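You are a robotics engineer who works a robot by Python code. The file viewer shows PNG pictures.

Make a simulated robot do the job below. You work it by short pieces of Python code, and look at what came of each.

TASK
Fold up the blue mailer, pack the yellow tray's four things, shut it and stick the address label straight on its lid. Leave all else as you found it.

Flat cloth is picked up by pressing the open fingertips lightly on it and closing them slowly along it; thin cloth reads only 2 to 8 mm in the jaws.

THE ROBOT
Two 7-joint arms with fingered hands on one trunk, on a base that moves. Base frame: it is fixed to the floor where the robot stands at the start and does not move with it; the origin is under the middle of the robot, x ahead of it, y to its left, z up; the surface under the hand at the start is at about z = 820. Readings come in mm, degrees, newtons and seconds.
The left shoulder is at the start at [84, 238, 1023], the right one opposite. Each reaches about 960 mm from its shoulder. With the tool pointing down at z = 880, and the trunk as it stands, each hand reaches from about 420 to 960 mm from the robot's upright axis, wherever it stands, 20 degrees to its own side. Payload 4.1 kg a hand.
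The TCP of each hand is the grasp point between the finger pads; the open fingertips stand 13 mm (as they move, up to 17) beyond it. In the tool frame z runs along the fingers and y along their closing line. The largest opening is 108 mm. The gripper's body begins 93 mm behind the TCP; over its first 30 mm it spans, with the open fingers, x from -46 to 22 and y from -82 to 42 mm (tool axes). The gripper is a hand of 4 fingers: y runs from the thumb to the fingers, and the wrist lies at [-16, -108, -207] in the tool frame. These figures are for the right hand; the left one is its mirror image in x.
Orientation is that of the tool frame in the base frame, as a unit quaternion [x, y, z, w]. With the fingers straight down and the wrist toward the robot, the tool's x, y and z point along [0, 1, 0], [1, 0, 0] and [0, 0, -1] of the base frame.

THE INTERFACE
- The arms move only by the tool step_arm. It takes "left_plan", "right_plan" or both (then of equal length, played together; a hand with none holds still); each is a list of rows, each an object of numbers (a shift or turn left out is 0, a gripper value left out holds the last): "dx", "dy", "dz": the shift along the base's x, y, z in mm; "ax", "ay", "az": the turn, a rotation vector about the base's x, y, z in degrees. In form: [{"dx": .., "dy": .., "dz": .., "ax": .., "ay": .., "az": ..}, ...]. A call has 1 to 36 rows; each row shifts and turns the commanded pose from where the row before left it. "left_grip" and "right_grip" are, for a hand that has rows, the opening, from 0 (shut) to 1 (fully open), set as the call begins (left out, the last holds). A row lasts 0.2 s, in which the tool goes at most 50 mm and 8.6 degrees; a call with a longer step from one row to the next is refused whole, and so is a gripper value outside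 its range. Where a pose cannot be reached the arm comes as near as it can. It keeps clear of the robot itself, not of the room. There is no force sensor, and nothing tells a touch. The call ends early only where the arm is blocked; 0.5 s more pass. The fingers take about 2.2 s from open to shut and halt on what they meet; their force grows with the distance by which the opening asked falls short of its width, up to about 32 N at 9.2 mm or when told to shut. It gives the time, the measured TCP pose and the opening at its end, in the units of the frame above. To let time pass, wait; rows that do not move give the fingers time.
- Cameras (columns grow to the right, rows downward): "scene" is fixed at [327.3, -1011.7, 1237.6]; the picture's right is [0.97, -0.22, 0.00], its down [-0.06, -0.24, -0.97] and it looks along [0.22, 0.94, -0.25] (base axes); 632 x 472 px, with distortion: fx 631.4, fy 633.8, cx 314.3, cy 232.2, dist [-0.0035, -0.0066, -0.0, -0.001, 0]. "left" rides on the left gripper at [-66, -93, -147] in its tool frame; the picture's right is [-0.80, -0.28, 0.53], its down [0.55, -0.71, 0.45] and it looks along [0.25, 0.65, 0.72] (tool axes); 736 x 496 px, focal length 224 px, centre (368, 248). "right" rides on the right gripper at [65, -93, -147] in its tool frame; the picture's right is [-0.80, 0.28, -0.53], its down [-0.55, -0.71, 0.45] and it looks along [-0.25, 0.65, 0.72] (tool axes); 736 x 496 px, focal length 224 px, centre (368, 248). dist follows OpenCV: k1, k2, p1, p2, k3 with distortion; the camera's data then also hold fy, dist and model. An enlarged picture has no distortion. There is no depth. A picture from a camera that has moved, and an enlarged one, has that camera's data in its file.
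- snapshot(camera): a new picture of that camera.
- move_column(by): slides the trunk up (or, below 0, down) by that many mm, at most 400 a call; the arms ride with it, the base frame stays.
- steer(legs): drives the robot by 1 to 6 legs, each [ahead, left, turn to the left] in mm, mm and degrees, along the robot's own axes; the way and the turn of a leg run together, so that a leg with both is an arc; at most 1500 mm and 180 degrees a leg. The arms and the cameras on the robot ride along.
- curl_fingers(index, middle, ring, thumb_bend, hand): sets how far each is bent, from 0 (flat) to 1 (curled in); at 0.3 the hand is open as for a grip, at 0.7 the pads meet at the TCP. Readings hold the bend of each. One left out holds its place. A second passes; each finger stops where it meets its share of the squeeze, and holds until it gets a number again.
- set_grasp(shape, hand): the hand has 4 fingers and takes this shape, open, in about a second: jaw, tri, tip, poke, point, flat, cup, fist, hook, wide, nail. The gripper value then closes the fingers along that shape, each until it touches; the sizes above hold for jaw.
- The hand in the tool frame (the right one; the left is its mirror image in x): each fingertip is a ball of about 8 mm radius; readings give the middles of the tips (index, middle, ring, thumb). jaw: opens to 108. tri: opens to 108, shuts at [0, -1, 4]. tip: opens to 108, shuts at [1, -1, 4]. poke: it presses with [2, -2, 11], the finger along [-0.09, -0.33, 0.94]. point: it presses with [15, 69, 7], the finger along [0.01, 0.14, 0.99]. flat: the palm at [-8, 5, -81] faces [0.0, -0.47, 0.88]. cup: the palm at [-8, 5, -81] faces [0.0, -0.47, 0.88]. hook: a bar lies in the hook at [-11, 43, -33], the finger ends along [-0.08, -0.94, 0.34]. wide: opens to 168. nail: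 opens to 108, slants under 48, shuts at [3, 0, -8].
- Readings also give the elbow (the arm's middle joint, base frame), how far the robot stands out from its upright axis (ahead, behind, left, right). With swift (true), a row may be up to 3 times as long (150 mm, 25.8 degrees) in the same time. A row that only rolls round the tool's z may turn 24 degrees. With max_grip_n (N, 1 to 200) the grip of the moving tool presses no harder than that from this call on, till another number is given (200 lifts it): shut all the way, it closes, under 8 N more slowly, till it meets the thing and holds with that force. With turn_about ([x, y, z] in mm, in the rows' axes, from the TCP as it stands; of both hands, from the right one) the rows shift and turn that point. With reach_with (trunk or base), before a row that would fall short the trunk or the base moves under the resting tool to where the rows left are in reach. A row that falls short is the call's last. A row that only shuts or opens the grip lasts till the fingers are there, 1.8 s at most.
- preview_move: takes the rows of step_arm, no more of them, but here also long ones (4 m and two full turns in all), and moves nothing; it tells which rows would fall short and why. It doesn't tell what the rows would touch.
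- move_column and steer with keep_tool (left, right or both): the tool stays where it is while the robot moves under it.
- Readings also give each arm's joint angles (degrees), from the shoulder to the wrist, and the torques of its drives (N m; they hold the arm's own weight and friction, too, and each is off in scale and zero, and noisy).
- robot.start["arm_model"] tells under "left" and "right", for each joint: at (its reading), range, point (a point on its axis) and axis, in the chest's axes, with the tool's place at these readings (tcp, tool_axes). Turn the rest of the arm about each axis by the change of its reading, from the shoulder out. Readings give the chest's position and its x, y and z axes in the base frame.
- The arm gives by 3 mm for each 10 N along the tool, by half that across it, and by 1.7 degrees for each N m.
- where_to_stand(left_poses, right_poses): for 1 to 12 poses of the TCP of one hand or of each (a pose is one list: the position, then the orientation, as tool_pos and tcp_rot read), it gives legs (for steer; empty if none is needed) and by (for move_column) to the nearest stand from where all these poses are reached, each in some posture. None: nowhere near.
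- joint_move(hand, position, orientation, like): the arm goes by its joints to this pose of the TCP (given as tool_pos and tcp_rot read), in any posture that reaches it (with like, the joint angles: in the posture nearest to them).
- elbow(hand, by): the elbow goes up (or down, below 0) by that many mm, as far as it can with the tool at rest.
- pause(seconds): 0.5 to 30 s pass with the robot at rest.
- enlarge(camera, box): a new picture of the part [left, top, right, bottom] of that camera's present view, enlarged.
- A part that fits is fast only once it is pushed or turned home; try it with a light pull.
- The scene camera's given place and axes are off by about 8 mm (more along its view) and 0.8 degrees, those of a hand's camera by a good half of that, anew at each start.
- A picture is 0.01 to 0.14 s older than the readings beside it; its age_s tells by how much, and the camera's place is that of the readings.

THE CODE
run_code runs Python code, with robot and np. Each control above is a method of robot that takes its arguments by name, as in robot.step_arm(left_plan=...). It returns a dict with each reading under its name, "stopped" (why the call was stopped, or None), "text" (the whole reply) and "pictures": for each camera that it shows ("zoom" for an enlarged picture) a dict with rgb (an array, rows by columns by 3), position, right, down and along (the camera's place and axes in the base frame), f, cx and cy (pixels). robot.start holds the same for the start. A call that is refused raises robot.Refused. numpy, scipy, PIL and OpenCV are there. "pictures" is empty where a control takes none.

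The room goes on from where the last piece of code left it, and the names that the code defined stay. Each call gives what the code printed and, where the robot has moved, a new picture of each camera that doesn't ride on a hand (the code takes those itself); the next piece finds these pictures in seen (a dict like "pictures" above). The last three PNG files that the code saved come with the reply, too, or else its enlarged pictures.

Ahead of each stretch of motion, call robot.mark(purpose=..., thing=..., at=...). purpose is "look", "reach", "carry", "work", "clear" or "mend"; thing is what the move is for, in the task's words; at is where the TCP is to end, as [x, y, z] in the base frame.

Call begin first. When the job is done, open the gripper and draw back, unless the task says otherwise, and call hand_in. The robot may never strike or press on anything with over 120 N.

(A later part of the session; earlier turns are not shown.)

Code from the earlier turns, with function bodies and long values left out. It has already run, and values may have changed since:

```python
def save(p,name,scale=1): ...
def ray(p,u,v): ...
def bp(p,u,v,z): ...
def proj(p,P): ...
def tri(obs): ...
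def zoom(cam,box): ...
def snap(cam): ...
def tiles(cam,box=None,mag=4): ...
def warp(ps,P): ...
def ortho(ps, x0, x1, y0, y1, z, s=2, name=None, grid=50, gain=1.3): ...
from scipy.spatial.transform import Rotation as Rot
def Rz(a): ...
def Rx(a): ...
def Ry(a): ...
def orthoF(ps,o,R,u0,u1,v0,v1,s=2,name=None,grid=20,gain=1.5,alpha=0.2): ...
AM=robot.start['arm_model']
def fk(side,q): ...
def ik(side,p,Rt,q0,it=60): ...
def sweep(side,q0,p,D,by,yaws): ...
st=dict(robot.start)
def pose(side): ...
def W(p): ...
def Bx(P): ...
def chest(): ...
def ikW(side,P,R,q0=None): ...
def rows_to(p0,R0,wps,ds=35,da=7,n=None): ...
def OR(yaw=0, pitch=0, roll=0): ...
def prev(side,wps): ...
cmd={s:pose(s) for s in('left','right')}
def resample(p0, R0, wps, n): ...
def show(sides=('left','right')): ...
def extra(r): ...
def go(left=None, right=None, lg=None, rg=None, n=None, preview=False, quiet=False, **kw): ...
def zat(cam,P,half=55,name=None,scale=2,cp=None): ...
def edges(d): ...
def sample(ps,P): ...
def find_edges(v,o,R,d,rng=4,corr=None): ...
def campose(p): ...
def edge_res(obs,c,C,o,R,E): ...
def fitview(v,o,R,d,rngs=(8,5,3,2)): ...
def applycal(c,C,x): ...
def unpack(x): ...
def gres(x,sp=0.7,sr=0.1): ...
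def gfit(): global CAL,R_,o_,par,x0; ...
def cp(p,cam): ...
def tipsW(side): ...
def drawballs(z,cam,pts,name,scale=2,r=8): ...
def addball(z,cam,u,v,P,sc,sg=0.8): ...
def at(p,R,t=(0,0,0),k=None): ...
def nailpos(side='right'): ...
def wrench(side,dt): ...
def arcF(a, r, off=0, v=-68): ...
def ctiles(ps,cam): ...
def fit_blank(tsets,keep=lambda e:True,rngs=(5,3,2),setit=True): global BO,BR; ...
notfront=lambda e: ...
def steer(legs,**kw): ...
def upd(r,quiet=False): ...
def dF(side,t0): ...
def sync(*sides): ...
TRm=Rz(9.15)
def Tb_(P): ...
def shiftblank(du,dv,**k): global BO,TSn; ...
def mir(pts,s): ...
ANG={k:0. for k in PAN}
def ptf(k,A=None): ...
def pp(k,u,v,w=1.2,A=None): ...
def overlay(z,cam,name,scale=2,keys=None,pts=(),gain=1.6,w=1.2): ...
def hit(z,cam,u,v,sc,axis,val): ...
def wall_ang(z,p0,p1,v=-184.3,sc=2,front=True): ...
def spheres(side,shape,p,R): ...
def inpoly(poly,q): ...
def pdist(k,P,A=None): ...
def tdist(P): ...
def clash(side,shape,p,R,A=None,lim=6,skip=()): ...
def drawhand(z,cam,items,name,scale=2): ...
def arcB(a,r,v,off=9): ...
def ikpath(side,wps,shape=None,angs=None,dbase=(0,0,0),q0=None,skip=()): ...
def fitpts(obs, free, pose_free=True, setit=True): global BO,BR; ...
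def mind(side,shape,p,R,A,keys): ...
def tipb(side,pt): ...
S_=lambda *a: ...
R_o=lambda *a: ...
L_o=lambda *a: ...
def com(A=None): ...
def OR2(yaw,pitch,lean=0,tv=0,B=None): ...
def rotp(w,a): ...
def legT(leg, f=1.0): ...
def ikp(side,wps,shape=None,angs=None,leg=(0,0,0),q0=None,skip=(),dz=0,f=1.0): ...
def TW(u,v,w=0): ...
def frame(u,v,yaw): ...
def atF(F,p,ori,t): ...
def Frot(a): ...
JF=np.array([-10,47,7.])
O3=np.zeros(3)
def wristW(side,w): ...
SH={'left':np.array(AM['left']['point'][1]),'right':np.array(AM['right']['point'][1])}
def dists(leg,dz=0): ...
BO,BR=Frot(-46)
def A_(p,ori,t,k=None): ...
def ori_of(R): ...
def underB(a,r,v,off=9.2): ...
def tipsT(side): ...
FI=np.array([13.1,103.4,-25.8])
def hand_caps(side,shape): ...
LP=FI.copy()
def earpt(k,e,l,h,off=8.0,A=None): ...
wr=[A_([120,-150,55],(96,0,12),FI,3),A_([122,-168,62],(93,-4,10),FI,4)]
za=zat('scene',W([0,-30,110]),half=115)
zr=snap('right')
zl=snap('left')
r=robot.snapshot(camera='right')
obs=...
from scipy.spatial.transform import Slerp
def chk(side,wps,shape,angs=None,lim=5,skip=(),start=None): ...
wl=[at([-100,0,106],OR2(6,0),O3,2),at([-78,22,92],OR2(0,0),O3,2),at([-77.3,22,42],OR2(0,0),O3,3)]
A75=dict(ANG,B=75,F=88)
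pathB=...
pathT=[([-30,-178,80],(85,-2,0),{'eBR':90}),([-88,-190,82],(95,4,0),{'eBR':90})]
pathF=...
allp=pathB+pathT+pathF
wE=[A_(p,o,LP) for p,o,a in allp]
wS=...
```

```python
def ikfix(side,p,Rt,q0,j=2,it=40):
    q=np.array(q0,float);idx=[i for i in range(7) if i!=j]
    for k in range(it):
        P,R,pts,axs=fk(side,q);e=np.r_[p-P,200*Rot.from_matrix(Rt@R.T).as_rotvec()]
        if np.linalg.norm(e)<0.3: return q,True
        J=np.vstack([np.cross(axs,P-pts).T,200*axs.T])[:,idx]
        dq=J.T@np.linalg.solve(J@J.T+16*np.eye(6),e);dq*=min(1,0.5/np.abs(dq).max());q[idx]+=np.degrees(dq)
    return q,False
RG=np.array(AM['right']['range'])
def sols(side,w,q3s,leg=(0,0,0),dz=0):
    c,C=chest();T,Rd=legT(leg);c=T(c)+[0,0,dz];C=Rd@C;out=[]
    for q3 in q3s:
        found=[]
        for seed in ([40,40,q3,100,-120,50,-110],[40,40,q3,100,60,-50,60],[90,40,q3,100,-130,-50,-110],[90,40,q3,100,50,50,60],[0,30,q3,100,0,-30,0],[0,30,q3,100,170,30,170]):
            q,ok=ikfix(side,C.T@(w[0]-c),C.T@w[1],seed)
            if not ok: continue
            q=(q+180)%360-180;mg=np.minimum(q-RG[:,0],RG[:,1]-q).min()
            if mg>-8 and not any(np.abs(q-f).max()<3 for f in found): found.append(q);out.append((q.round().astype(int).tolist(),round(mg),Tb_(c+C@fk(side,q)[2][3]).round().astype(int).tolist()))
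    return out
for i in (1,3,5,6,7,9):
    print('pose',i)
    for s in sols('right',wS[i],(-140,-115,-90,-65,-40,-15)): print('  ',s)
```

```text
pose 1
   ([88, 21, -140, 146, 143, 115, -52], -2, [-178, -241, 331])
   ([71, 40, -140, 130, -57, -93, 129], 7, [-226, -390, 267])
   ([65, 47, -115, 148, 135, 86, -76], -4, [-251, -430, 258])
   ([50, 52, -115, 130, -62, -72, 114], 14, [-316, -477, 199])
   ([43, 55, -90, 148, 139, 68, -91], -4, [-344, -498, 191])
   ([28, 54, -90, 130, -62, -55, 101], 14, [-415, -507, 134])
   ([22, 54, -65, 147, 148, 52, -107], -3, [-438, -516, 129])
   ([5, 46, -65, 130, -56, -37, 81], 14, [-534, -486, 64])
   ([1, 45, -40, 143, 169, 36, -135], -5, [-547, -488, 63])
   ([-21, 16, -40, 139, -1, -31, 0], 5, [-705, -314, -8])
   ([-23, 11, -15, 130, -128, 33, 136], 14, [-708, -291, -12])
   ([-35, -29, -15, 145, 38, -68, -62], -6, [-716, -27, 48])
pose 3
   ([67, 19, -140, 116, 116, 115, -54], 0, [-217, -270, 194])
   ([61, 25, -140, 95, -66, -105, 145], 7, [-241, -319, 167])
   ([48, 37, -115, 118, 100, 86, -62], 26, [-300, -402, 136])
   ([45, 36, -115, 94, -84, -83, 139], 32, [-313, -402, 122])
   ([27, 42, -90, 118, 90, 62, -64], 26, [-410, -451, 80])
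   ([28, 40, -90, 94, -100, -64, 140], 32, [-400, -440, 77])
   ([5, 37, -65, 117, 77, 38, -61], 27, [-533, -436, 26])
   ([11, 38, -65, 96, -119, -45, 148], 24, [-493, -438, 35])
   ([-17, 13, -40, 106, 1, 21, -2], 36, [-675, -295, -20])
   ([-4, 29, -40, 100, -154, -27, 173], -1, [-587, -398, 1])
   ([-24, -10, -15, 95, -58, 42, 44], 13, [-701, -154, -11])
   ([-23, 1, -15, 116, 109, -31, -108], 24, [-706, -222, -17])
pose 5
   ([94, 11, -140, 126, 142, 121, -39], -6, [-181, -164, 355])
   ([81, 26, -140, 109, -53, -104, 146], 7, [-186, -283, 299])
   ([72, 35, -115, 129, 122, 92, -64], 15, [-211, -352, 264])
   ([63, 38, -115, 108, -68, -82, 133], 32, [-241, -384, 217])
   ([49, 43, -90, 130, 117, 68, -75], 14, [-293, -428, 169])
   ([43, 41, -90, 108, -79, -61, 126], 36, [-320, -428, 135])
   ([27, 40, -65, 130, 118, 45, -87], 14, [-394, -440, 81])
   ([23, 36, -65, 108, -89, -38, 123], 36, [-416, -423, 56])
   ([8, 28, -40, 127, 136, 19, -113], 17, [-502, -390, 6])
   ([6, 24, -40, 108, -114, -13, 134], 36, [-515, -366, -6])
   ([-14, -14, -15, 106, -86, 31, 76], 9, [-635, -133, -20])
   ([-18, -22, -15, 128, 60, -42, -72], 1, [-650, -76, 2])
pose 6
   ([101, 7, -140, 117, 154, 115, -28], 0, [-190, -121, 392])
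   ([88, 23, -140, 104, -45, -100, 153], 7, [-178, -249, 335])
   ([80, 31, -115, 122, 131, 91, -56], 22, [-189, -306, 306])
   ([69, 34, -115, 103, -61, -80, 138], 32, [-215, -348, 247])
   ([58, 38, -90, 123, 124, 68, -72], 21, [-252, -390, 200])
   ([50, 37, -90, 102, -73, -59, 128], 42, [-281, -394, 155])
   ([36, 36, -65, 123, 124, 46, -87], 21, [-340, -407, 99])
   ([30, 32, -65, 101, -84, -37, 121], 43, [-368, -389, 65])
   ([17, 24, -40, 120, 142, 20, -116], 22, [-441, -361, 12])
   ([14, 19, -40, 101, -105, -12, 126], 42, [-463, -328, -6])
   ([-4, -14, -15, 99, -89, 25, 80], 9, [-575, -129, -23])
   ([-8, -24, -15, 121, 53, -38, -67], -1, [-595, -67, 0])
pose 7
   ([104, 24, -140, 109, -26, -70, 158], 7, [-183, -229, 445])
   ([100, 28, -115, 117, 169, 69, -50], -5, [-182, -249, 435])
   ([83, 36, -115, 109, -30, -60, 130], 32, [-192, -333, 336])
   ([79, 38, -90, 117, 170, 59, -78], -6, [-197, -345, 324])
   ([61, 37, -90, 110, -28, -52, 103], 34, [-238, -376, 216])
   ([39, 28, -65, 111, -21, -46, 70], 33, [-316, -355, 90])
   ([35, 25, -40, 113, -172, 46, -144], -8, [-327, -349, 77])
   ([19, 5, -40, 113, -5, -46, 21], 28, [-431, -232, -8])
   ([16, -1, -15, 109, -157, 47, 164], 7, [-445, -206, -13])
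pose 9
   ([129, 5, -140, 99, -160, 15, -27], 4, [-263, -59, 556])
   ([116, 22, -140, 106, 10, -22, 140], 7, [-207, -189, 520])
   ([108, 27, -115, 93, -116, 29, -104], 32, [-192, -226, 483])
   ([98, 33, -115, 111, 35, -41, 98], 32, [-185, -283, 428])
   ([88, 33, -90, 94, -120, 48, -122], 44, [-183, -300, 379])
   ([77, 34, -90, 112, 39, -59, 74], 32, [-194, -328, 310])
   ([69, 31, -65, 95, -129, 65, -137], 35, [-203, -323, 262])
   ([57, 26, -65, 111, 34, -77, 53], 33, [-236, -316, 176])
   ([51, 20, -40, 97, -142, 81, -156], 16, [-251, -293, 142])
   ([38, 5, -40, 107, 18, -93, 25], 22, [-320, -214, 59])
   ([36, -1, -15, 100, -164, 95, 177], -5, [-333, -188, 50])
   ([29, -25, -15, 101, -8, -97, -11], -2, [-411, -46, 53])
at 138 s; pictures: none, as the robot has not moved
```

```python
robot.mark(purpose='reach',thing='blue mailer: pinch the front wall to hold the blank',at=list(wl[-1][0]))
wl2=wl+[wl[-1][:2]+(5,)]
go(left=wl2,lg=0.0,max_grip_n=200)
print(tipsT('left'),tipsT('right'),st['right_bend'],st['left_gripper_width'])
S0=snap('scene')
za=zat('scene',W([0,-30,110]),half=125)
overlay(za,'scene','a.png',scale=2.0)
zr=snap('right');overlay(zr,'right','r.png',scale=1.6,gain=1.2)
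zl=snap('left');overlay(zl,'left','l.png',scale=1.6,gain=1.2)
```

```text
>> left joints allow a turn about the tool's z of: [170.0, -100.0]
left box [-76.1  20.5  42.2] err [ 1.2 -1.5  0.2] [-0.  -0.1 -0.2] w 28.3 q [40, 45, -30, 104, 67, -72, -8]
   tips [[-53.8, 11.7, 37.1], [-55.8, 30.1, 37.8], [-56.1, 47.8, 42.3], [-99.1, 21.8, 39.2]]
[[ -8.8  22.4   5.1]
 [  9.6  20.3   4.4]
 [ 27.3  20.   -0.1]
 [  1.2 -23.    3. ]] [[ 13.3 104.6 -26.9]
 [-11.  -16.7 -54.4]
 [-25.8 -18.5 -59.5]
 [ 14.   52.6 -29.8]] [0.0, 0.95, 0.95, 0.31] 28.3
at 142 s; pictures: scene, a.png, r.png, l.png
```

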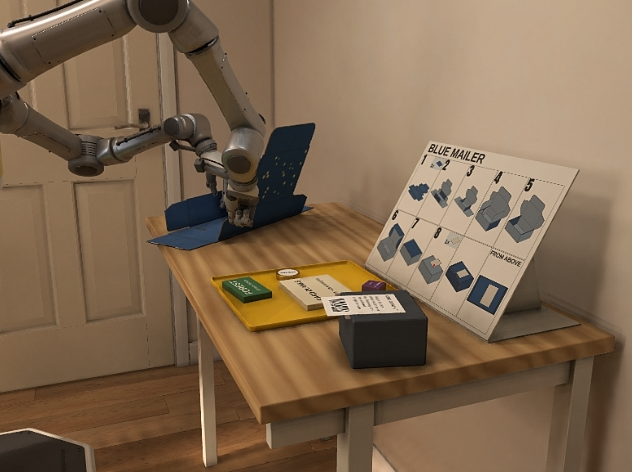

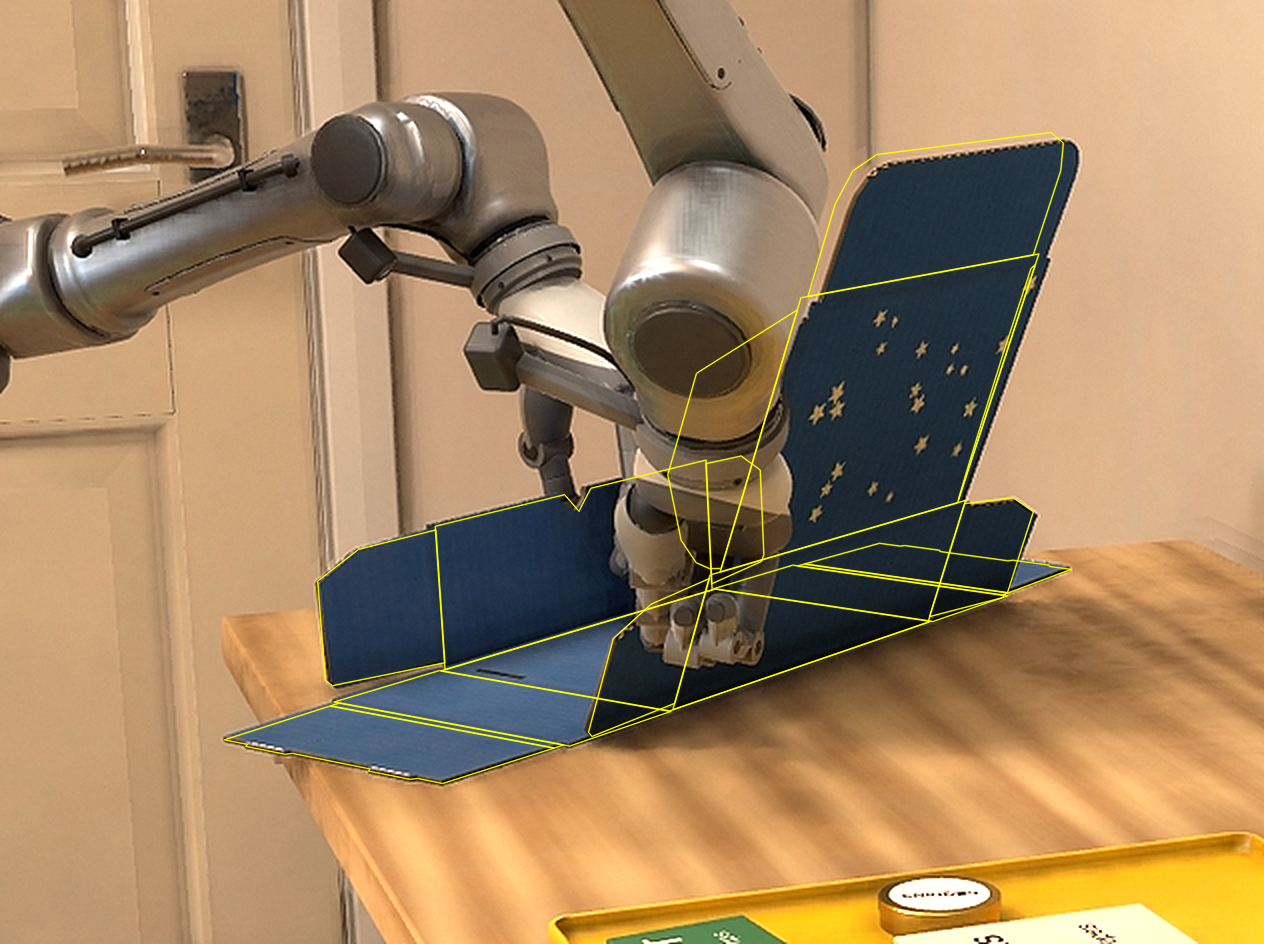

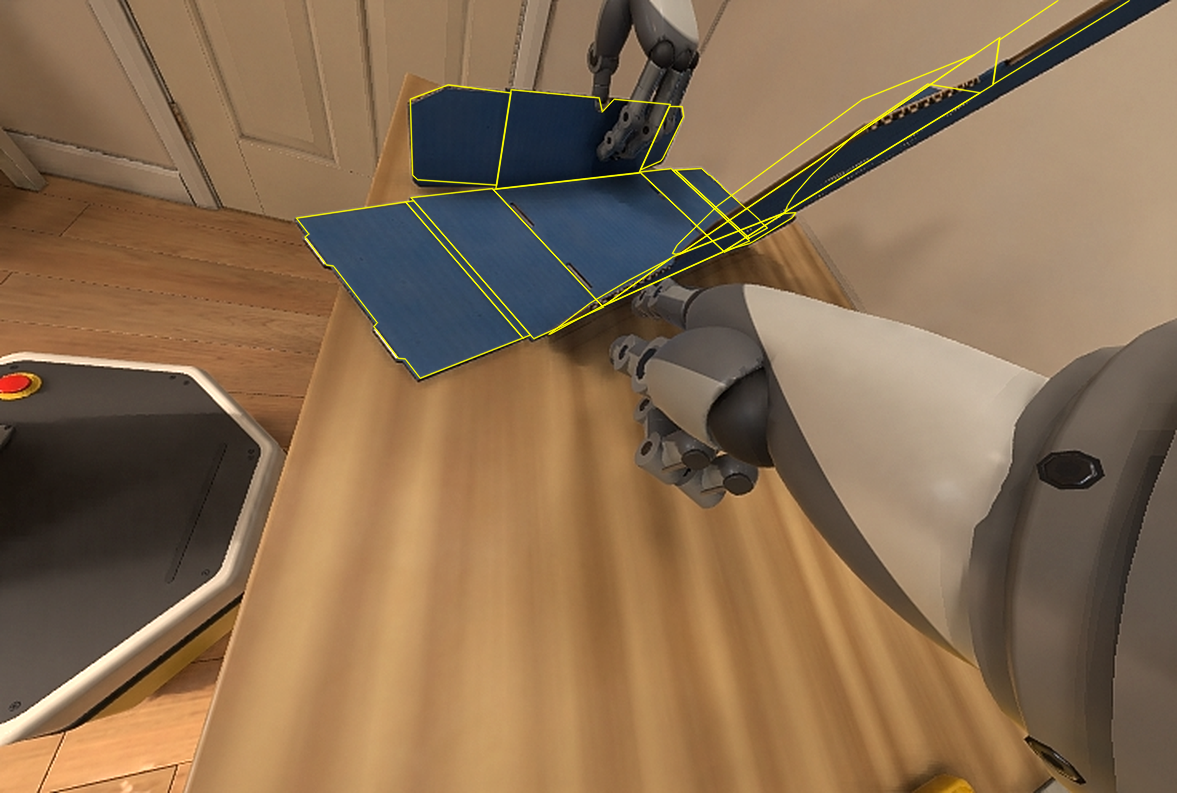

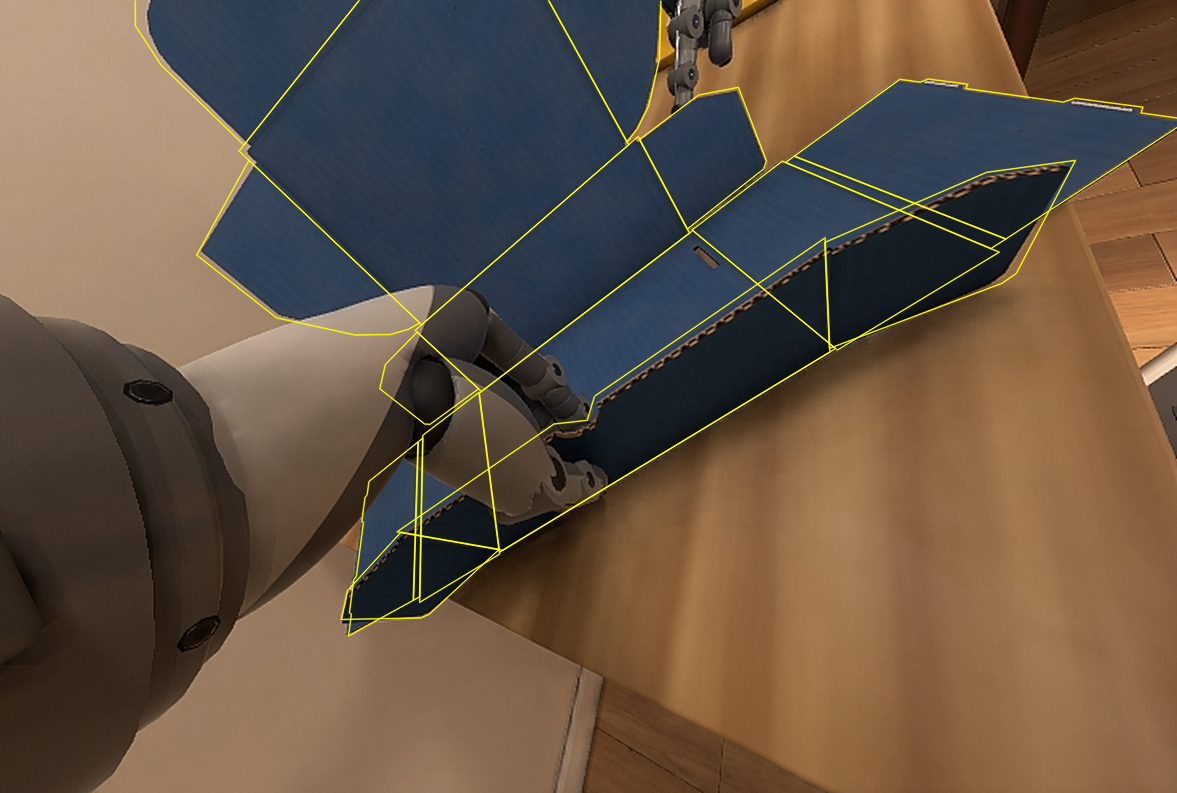

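```python
r=upd(robot.step_arm(left_plan=[{'dx':0}],left_grip=0.0));print(st['left_gripper_width'],tipsT('left'))
assert st['left_gripper_width']<4
robot.mark(purpose='carry',thing='blue mailer: draw the right side panel over the table edge',at=list(pose('left')[0]+TRm@np.array([-70,0,0])))
T,Rd=steer([[-70,0,0]])
BO=T(BO);BR=Rd@BR
sync('left','right');show()
S0=snap('scene')
za=zat('scene',W([0,-30,110]),half=125)
overlay(za,'scene','a.png',scale=2.0)
zr=snap('right');overlay(zr,'right','r.png',scale=1.6,gain=1.2)
zl=snap('left');overlay(zl,'left','l.png',scale=1.6,gain=1.2)
```

```text
0.5 [[-7.6  5.1  3.2]
 [10.3  5.   3.1]
 [28.1  4.4  1. ]
 [-0.7 -7.4  1.8]]
base [-170.3  437.3    9.4] [-240.6  424.1    9.2]
left box [-79.3  23.4  42.3] err [0. 0. 0.] [0. 0. 0.] w 0.2 q [40, 45, -31, 104, 67, -72, -8]
   tips [[-74.4, 13.3, 38.0], [-74.6, 32.2, 38.5], [-76.3, 51.0, 42.2], [-86.7, 22.8, 40.5]]
right box [ 172.2 -240.2   38.1] err [0. 0. 0.] [0. 0. 0.] w 36.2 q [115, 38, -147, 91, -150, -26, -89]
   tips [[117.6, -150.2, 60.8], [192.9, -234.4, 97.8], [209.1, -228.5, 101.0], [140.1, -195.5, 66.7]]
at 144 s; pictures: scene, a.png, r.png, l.png
```

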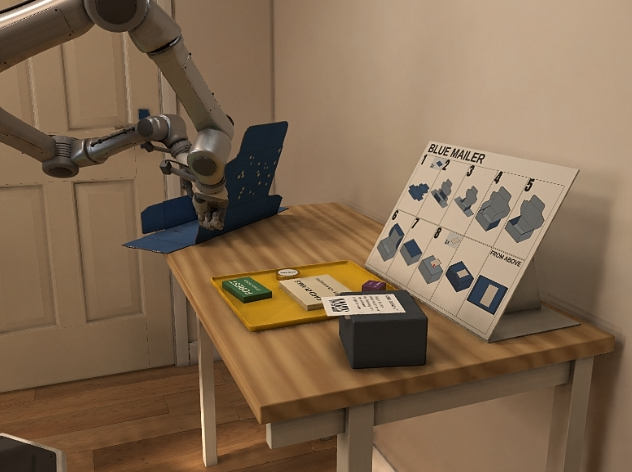

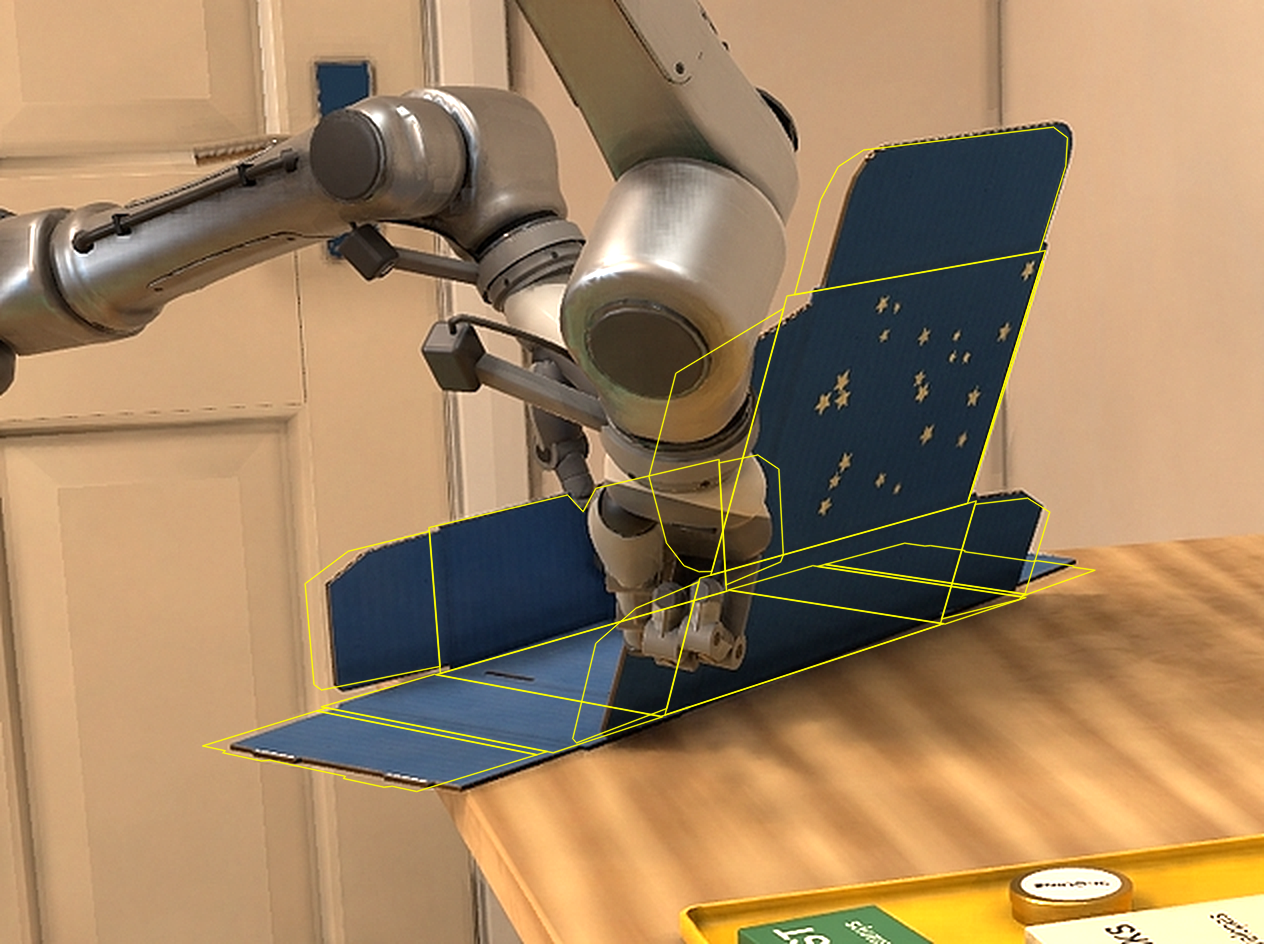

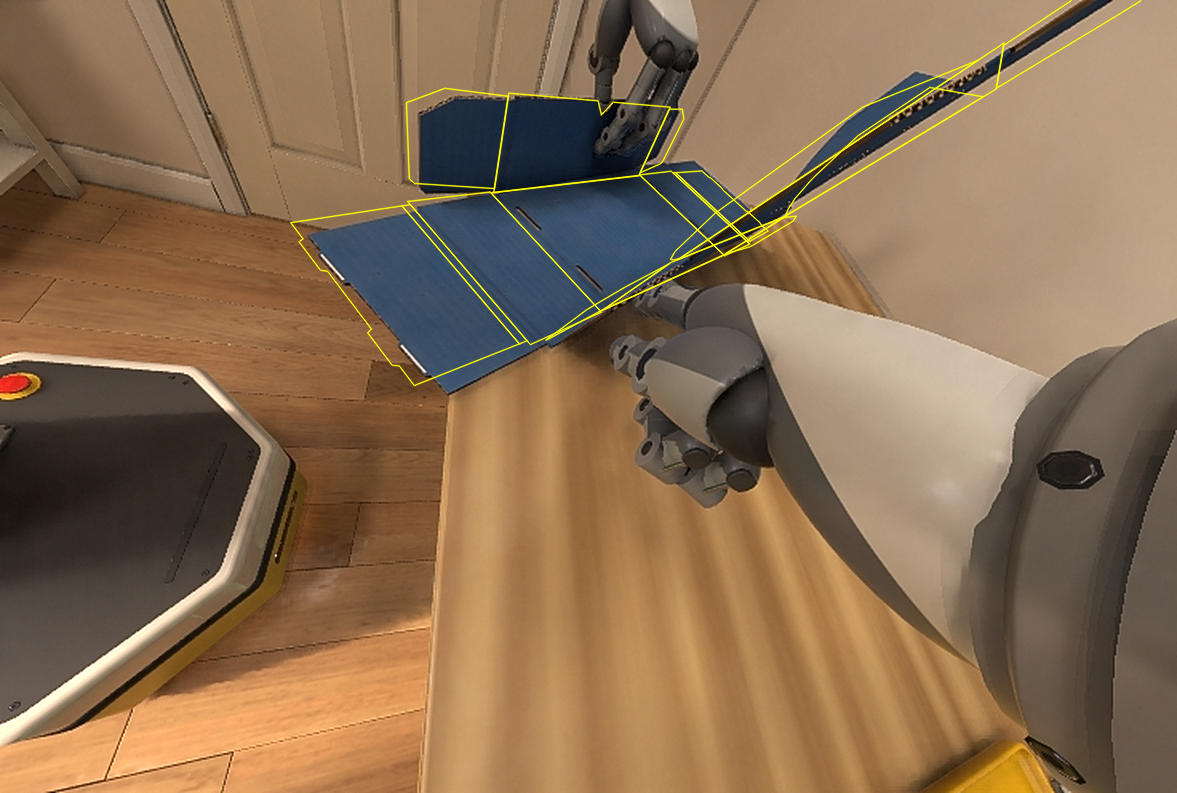

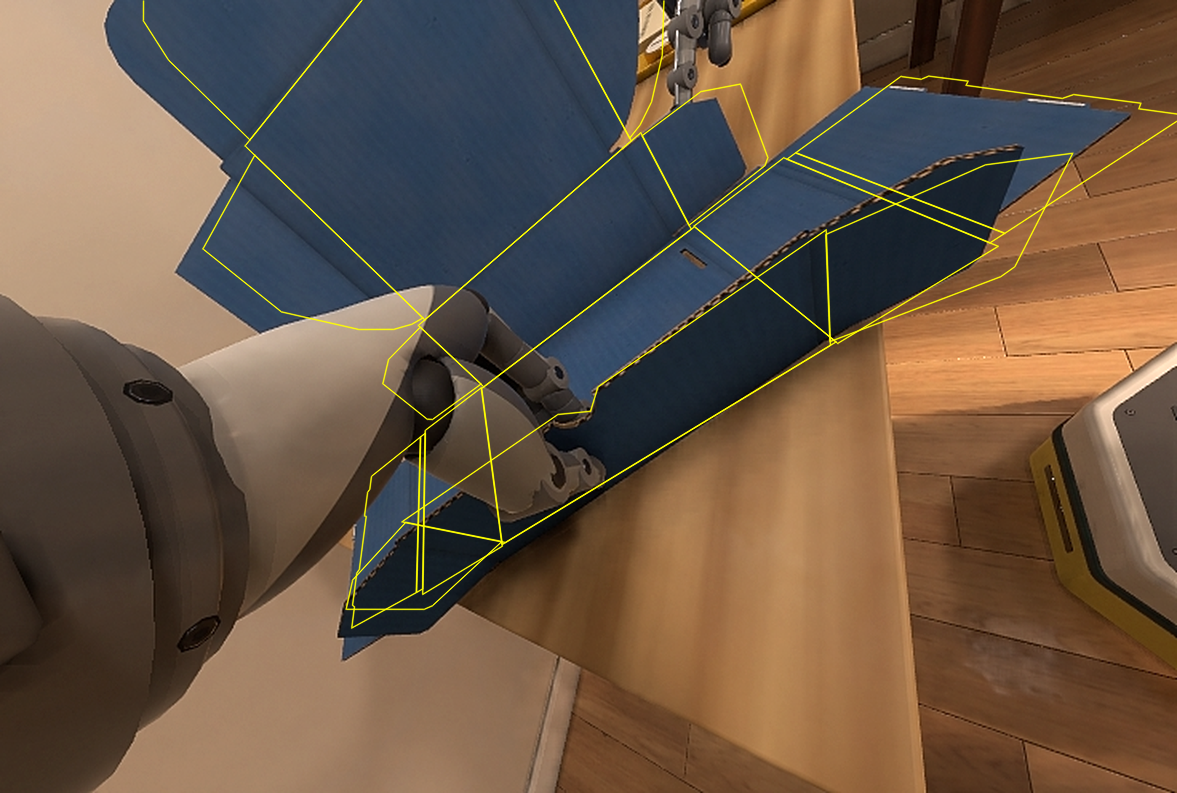

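```python
obs=[S_(230,748,'IR',-70.5,-273.8,1.2),S_(460,789,'IR',70.5,-273.8,1.2),S_(1076,562,'IL',70.5,273.8,1.2),S_(326,582,'eFR',-135.2,-184.3,1.2),S_(1042,504,'eBL',135.2,184.3,1.2),S_(1047,245,'lid',302,105,1.2),S_(813,290,'lid',302,-105,1.2),S_(757,337,'dR',271.8,-171.9,1.2),
R_o(307,234,'IR',-70.5,-273.8,1.2),R_o(447,393,'IR',70.5,-273.8,1.2),R_o(419,111,'eFR',-135.2,-184.3,1.2),R_o(694,161,'IL',-70.5,273.8,1.2),R_o(916,72,'dL',271.8,171.9,1.2),
L_o(1129,117,'IR',-70.5,-273.8,1.2),L_o(862,88,'IR',70.5,-273.8,1.2),L_o(175,272,'dL',271.8,171.9,1.2),L_o(221,165,'lid',302,105,1.2),L_o(716,99,'eBR',135.2,-184.3,1.2),L_o(1022,148,'eFR',-135.2,-184.3,1.2),L_o(339,637,'eFL',-135.2,184.3,1.2),L_o(808,232,'F',-153,-113,1.2)]
for i in range(2): fitpts(obs,['B','lid','F','eFR','dL','eBR','eFL','eBL','dR'])
print(Tb_(BO),np.degrees(np.arctan2(BR[1,0],BR[0,0]))-9.15)
overlay(zl,'left','l.png',scale=1.6,gain=1.2)
print(tipb('right',FI),tipb('left',O3),clash('right','long',*pose('right'),lim=15),[Bx(t).round(1) for t in tipsW('left')])
```

```text
shift [-2.5  9.   3.8] {'B': 68.6, 'lid': 3.0, 'F': 88.7, 'eFR': -12.5, 'dL': 34.8, 'eBR': 1.7, 'eFL': -11.1, 'eBL': -2.1, 'dR': -13.1} res [ 1.4  1.6  1.1  1.3  0.1  1.4  0.8 19.1  1.9  1.8  0.7  1.1  1.7  1.1
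  0.3  1.1  1.9  0.8  0.4  0.2  0.8]
shift [-0.  0.  0.] {'B': 68.6, 'lid': 3.0, 'F': 88.7, 'eFR': -12.5, 'dL': 34.8, 'eBR': 1.7, 'eFL': -11.1, 'eBL': -2.1, 'dR': -13.1} res [ 1.4  1.6  1.1  1.3  0.1  1.4  0.8 19.1  1.9  1.8  0.7  1.1  1.7  1.1
  0.3  1.1  1.9  0.8  0.4  0.2  0.8]
[-24.43427954 149.41609349   0.        ] -49.96162707672373
[ 109.4 -166.8   59.5] [-75.6  19.5  42.3] index/eBR:1 [array([-71.4,   9. ,  38. ]), array([-70.4,  27.9,  38.5]), array([-70.9,  46.8,  42.2]), array([-83.1,  19.3,  40.5])]
at 144 s; pictures: l.png
```

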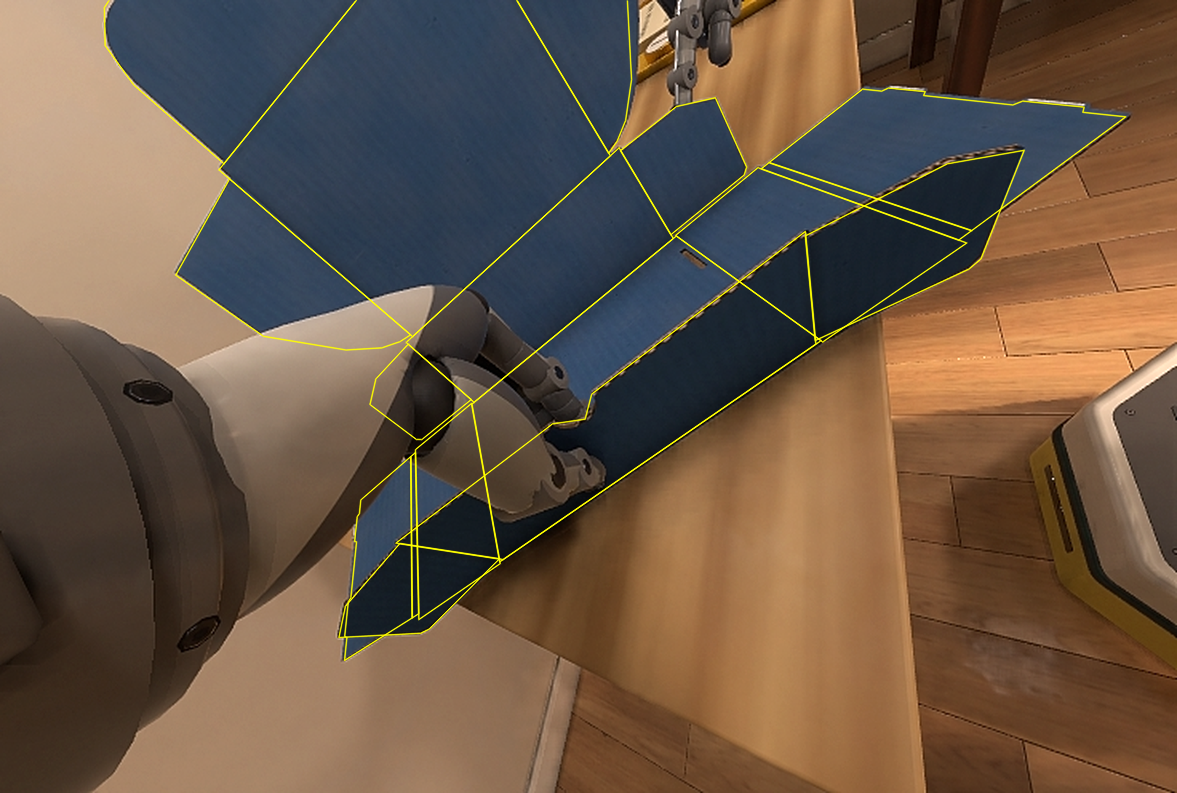

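```python
ANG.update(dR=0,lid=2,B=69)
A75=dict(ANG,B=74)
print(ori_of(cmd['right'][1]))
pathB=[(earpt('eBR',e,l,h,o,A75),(y,p,ln),{'eBR':e,'B':74}) for e,l,h,o,y,p,ln in [(15,55,42,7,98,-4,6),(40,55,30,7,84,-6,3),(65,55,26,7,72,-10,0),(90,55,25,7,62,-12,0),(112,55,25,7,56,-14,0),(132,55,25,7,52,-15,0),(150,55,25,7,50,-15,0)]]
wE=[A_(p,o,LP,2) for p,o,a in pathB]
chk('right',wE,'long',[a for p,o,a in pathB])
wl=[(cmd['left'][0]+[0,0,-6],cmd['left'][1],1)]
r=go(left=wl,right=wE,preview=True)
```

```text
112.84743565974728
0 [ 107 -270   22] wr 454 index/eBR:-2
1 [  58 -267   23] wr 415 index/eBR:-3
2 [  18 -249   32] wr 417 index/eBR:-3
3 [  -8 -221   37] wr 441 index/eBR:-3
4 [ -18 -195   40] wr 471 index/eBR:-2
5 [ -17 -174   40] wr 495 index/eBR:-2
6 [  -9 -159   37] wr 512 index/eBR:-2
every row is in reach
left fingertips at the last pose, as now bent (base frame): [[380.0, 730.0, 853.0], [392.0, 745.0, 853.0], [405.0, 759.0, 857.0], [377.0, 746.0, 855.0]]
right fingertips at the last pose, as now bent (base frame): [[420.0, 591.0, 857.0], [326.0, 553.0, 920.0], [328.0, 537.0, 926.0], [371.0, 586.0, 873.0]]
at 144 s; pictures: scene
```

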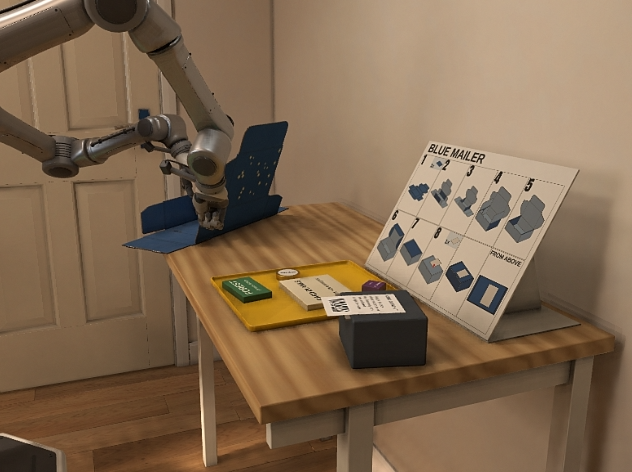

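```python
robot.mark(purpose='work',thing='blue mailer: fold the back right ear in',at=list(wE[-1][0]))
go(left=wl,right=wE)
ANG.update(eBR=150,B=72)
print(tipb('right',FI),tipsT('right')[0])
def look3(P=(0,-30,100),half=115,cams='slr',keys=None):
    global S0,za,zl,zr
    if 's' in cams:
        S0=snap('scene');za=zat('scene',W(P),half=half);overlay(za,'scene','a.png',scale=2.0,keys=keys)
    if 'r' in cams: zr=snap('right');overlay(zr,'right','r.png',scale=1.6,gain=1.3,keys=keys)
    if 'l' in cams: zl=snap('left');overlay(zl,'left','l.png',scale=1.6,gain=1.3,keys=keys)
look3()
```

```text
>> left joints allow a turn about the tool's z of: [170.0, -60.0]
  >> right joints allow a turn about the tool's z of: [130.0, -50.0]
left box [-75.7  19.   39.9] err [-0.1 -0.5  3.6] [ 0.1 -0.2  0. ] w 0.2 q [39, 45, -31, 104, 67, -72, -8]
   tips [[-71.9, 9.7, 35.2], [-71.3, 29.8, 36.8], [-71.1, 46.6, 39.9], [-83.2, 18.8, 38.1]]
right box [ -11.3 -160.4   37.7] err [-2.8 -1.1  1.1] [-0.2 -0.   0.2] w 35.7 q [114, 22, -123, 89, -86, 41, -92]
   tips [[47.6, -69.6, 36.6], [2.4, -160.3, 99.7], [14.5, -171.2, 106.1], [15.3, -106.4, 52.7]]
[ 46.8 -70.1  35.6] [ 12.8 104.  -27. ]
at 147 s; pictures: scene, a.png, r.png, l.png
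```

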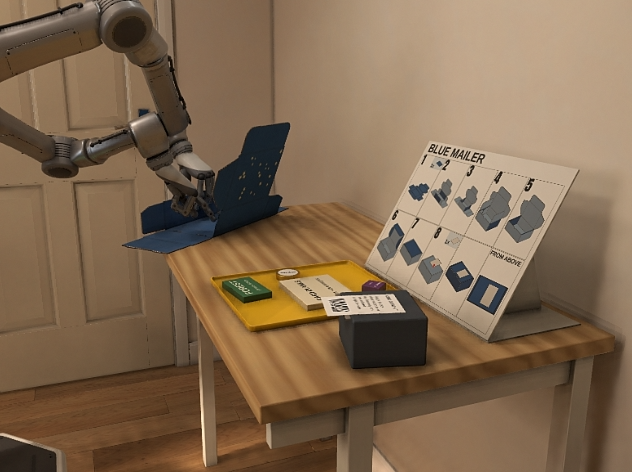

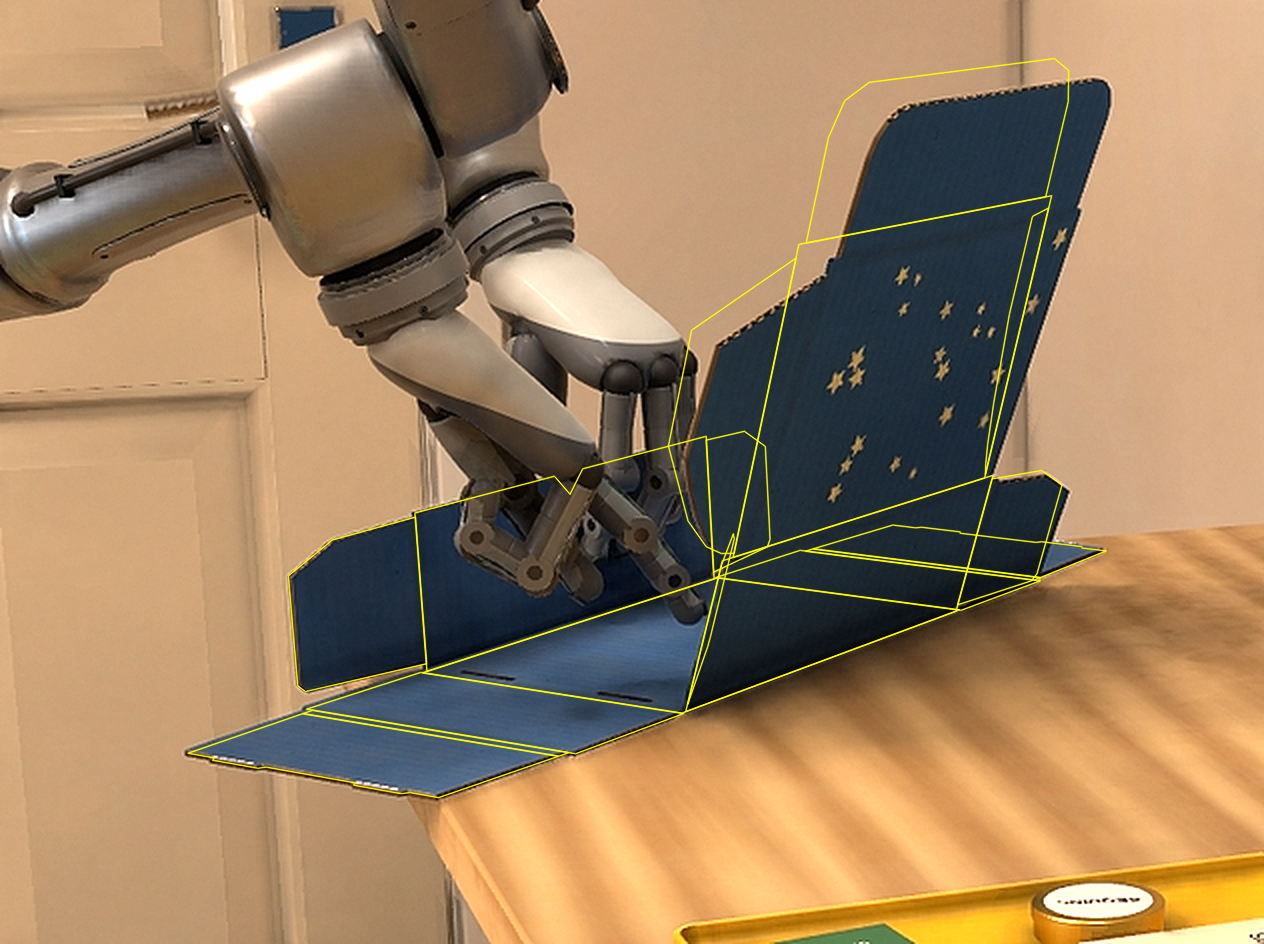

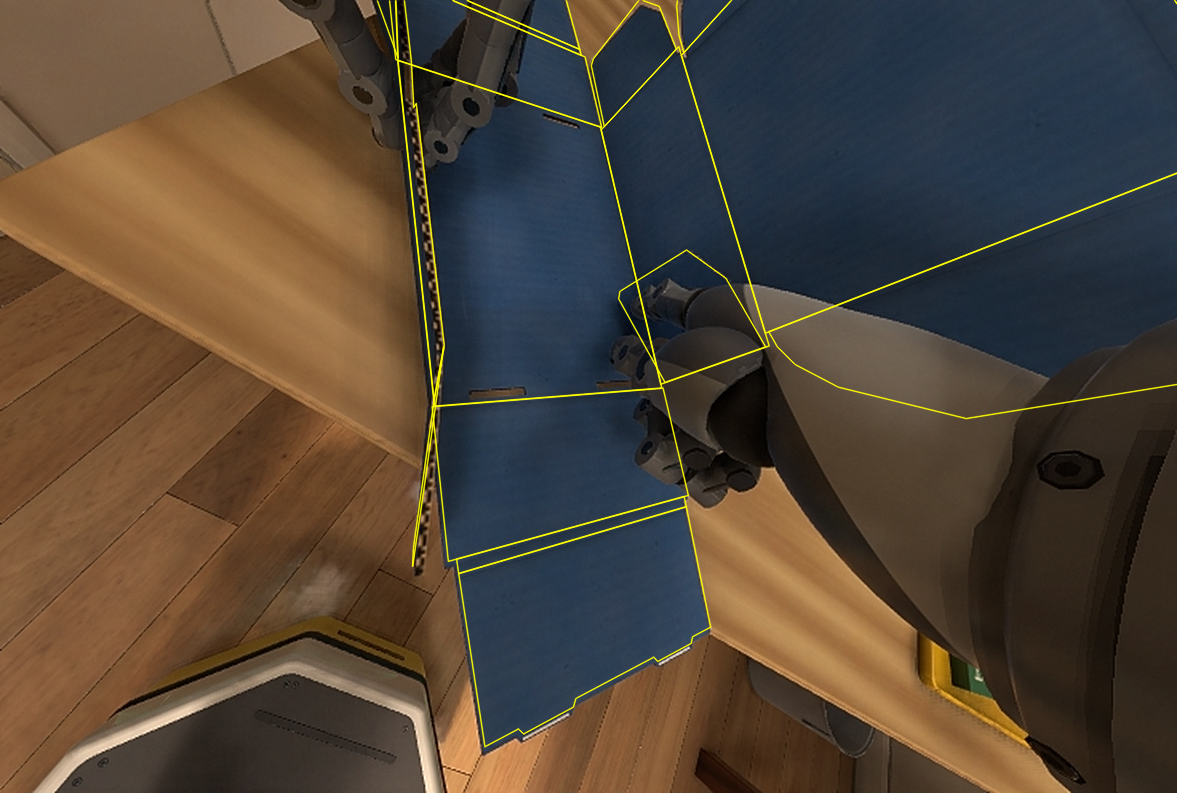

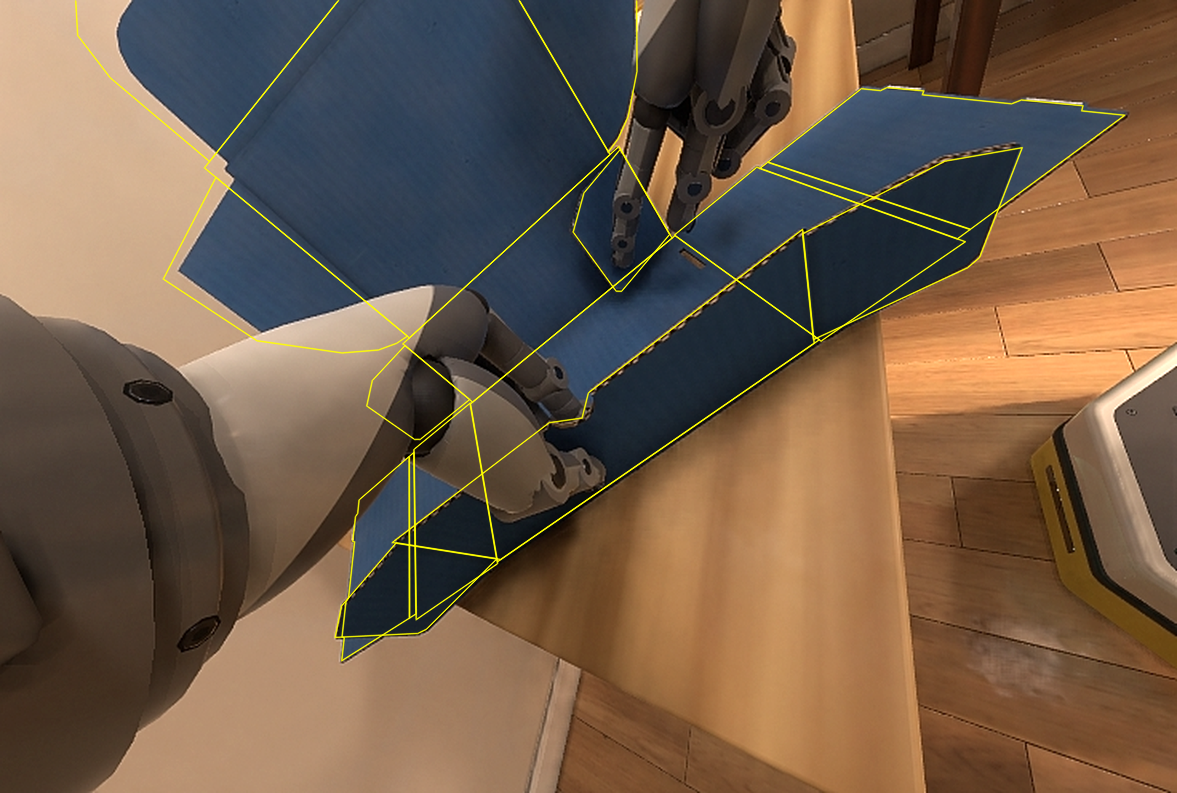

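```python
z1=zoom('left',[320,70,470,200]);overlay(z1,'left','l.png',scale=1.6,gain=2.0,keys=['eBR','B','base'])
z2=zoom('right',[350,120,520,260]);overlay(z2,'right','r.png',scale=1.6,gain=2.0,keys=['eBR','B','base'])
```

```text
at 147 s; pictures: l.png, r.png
```

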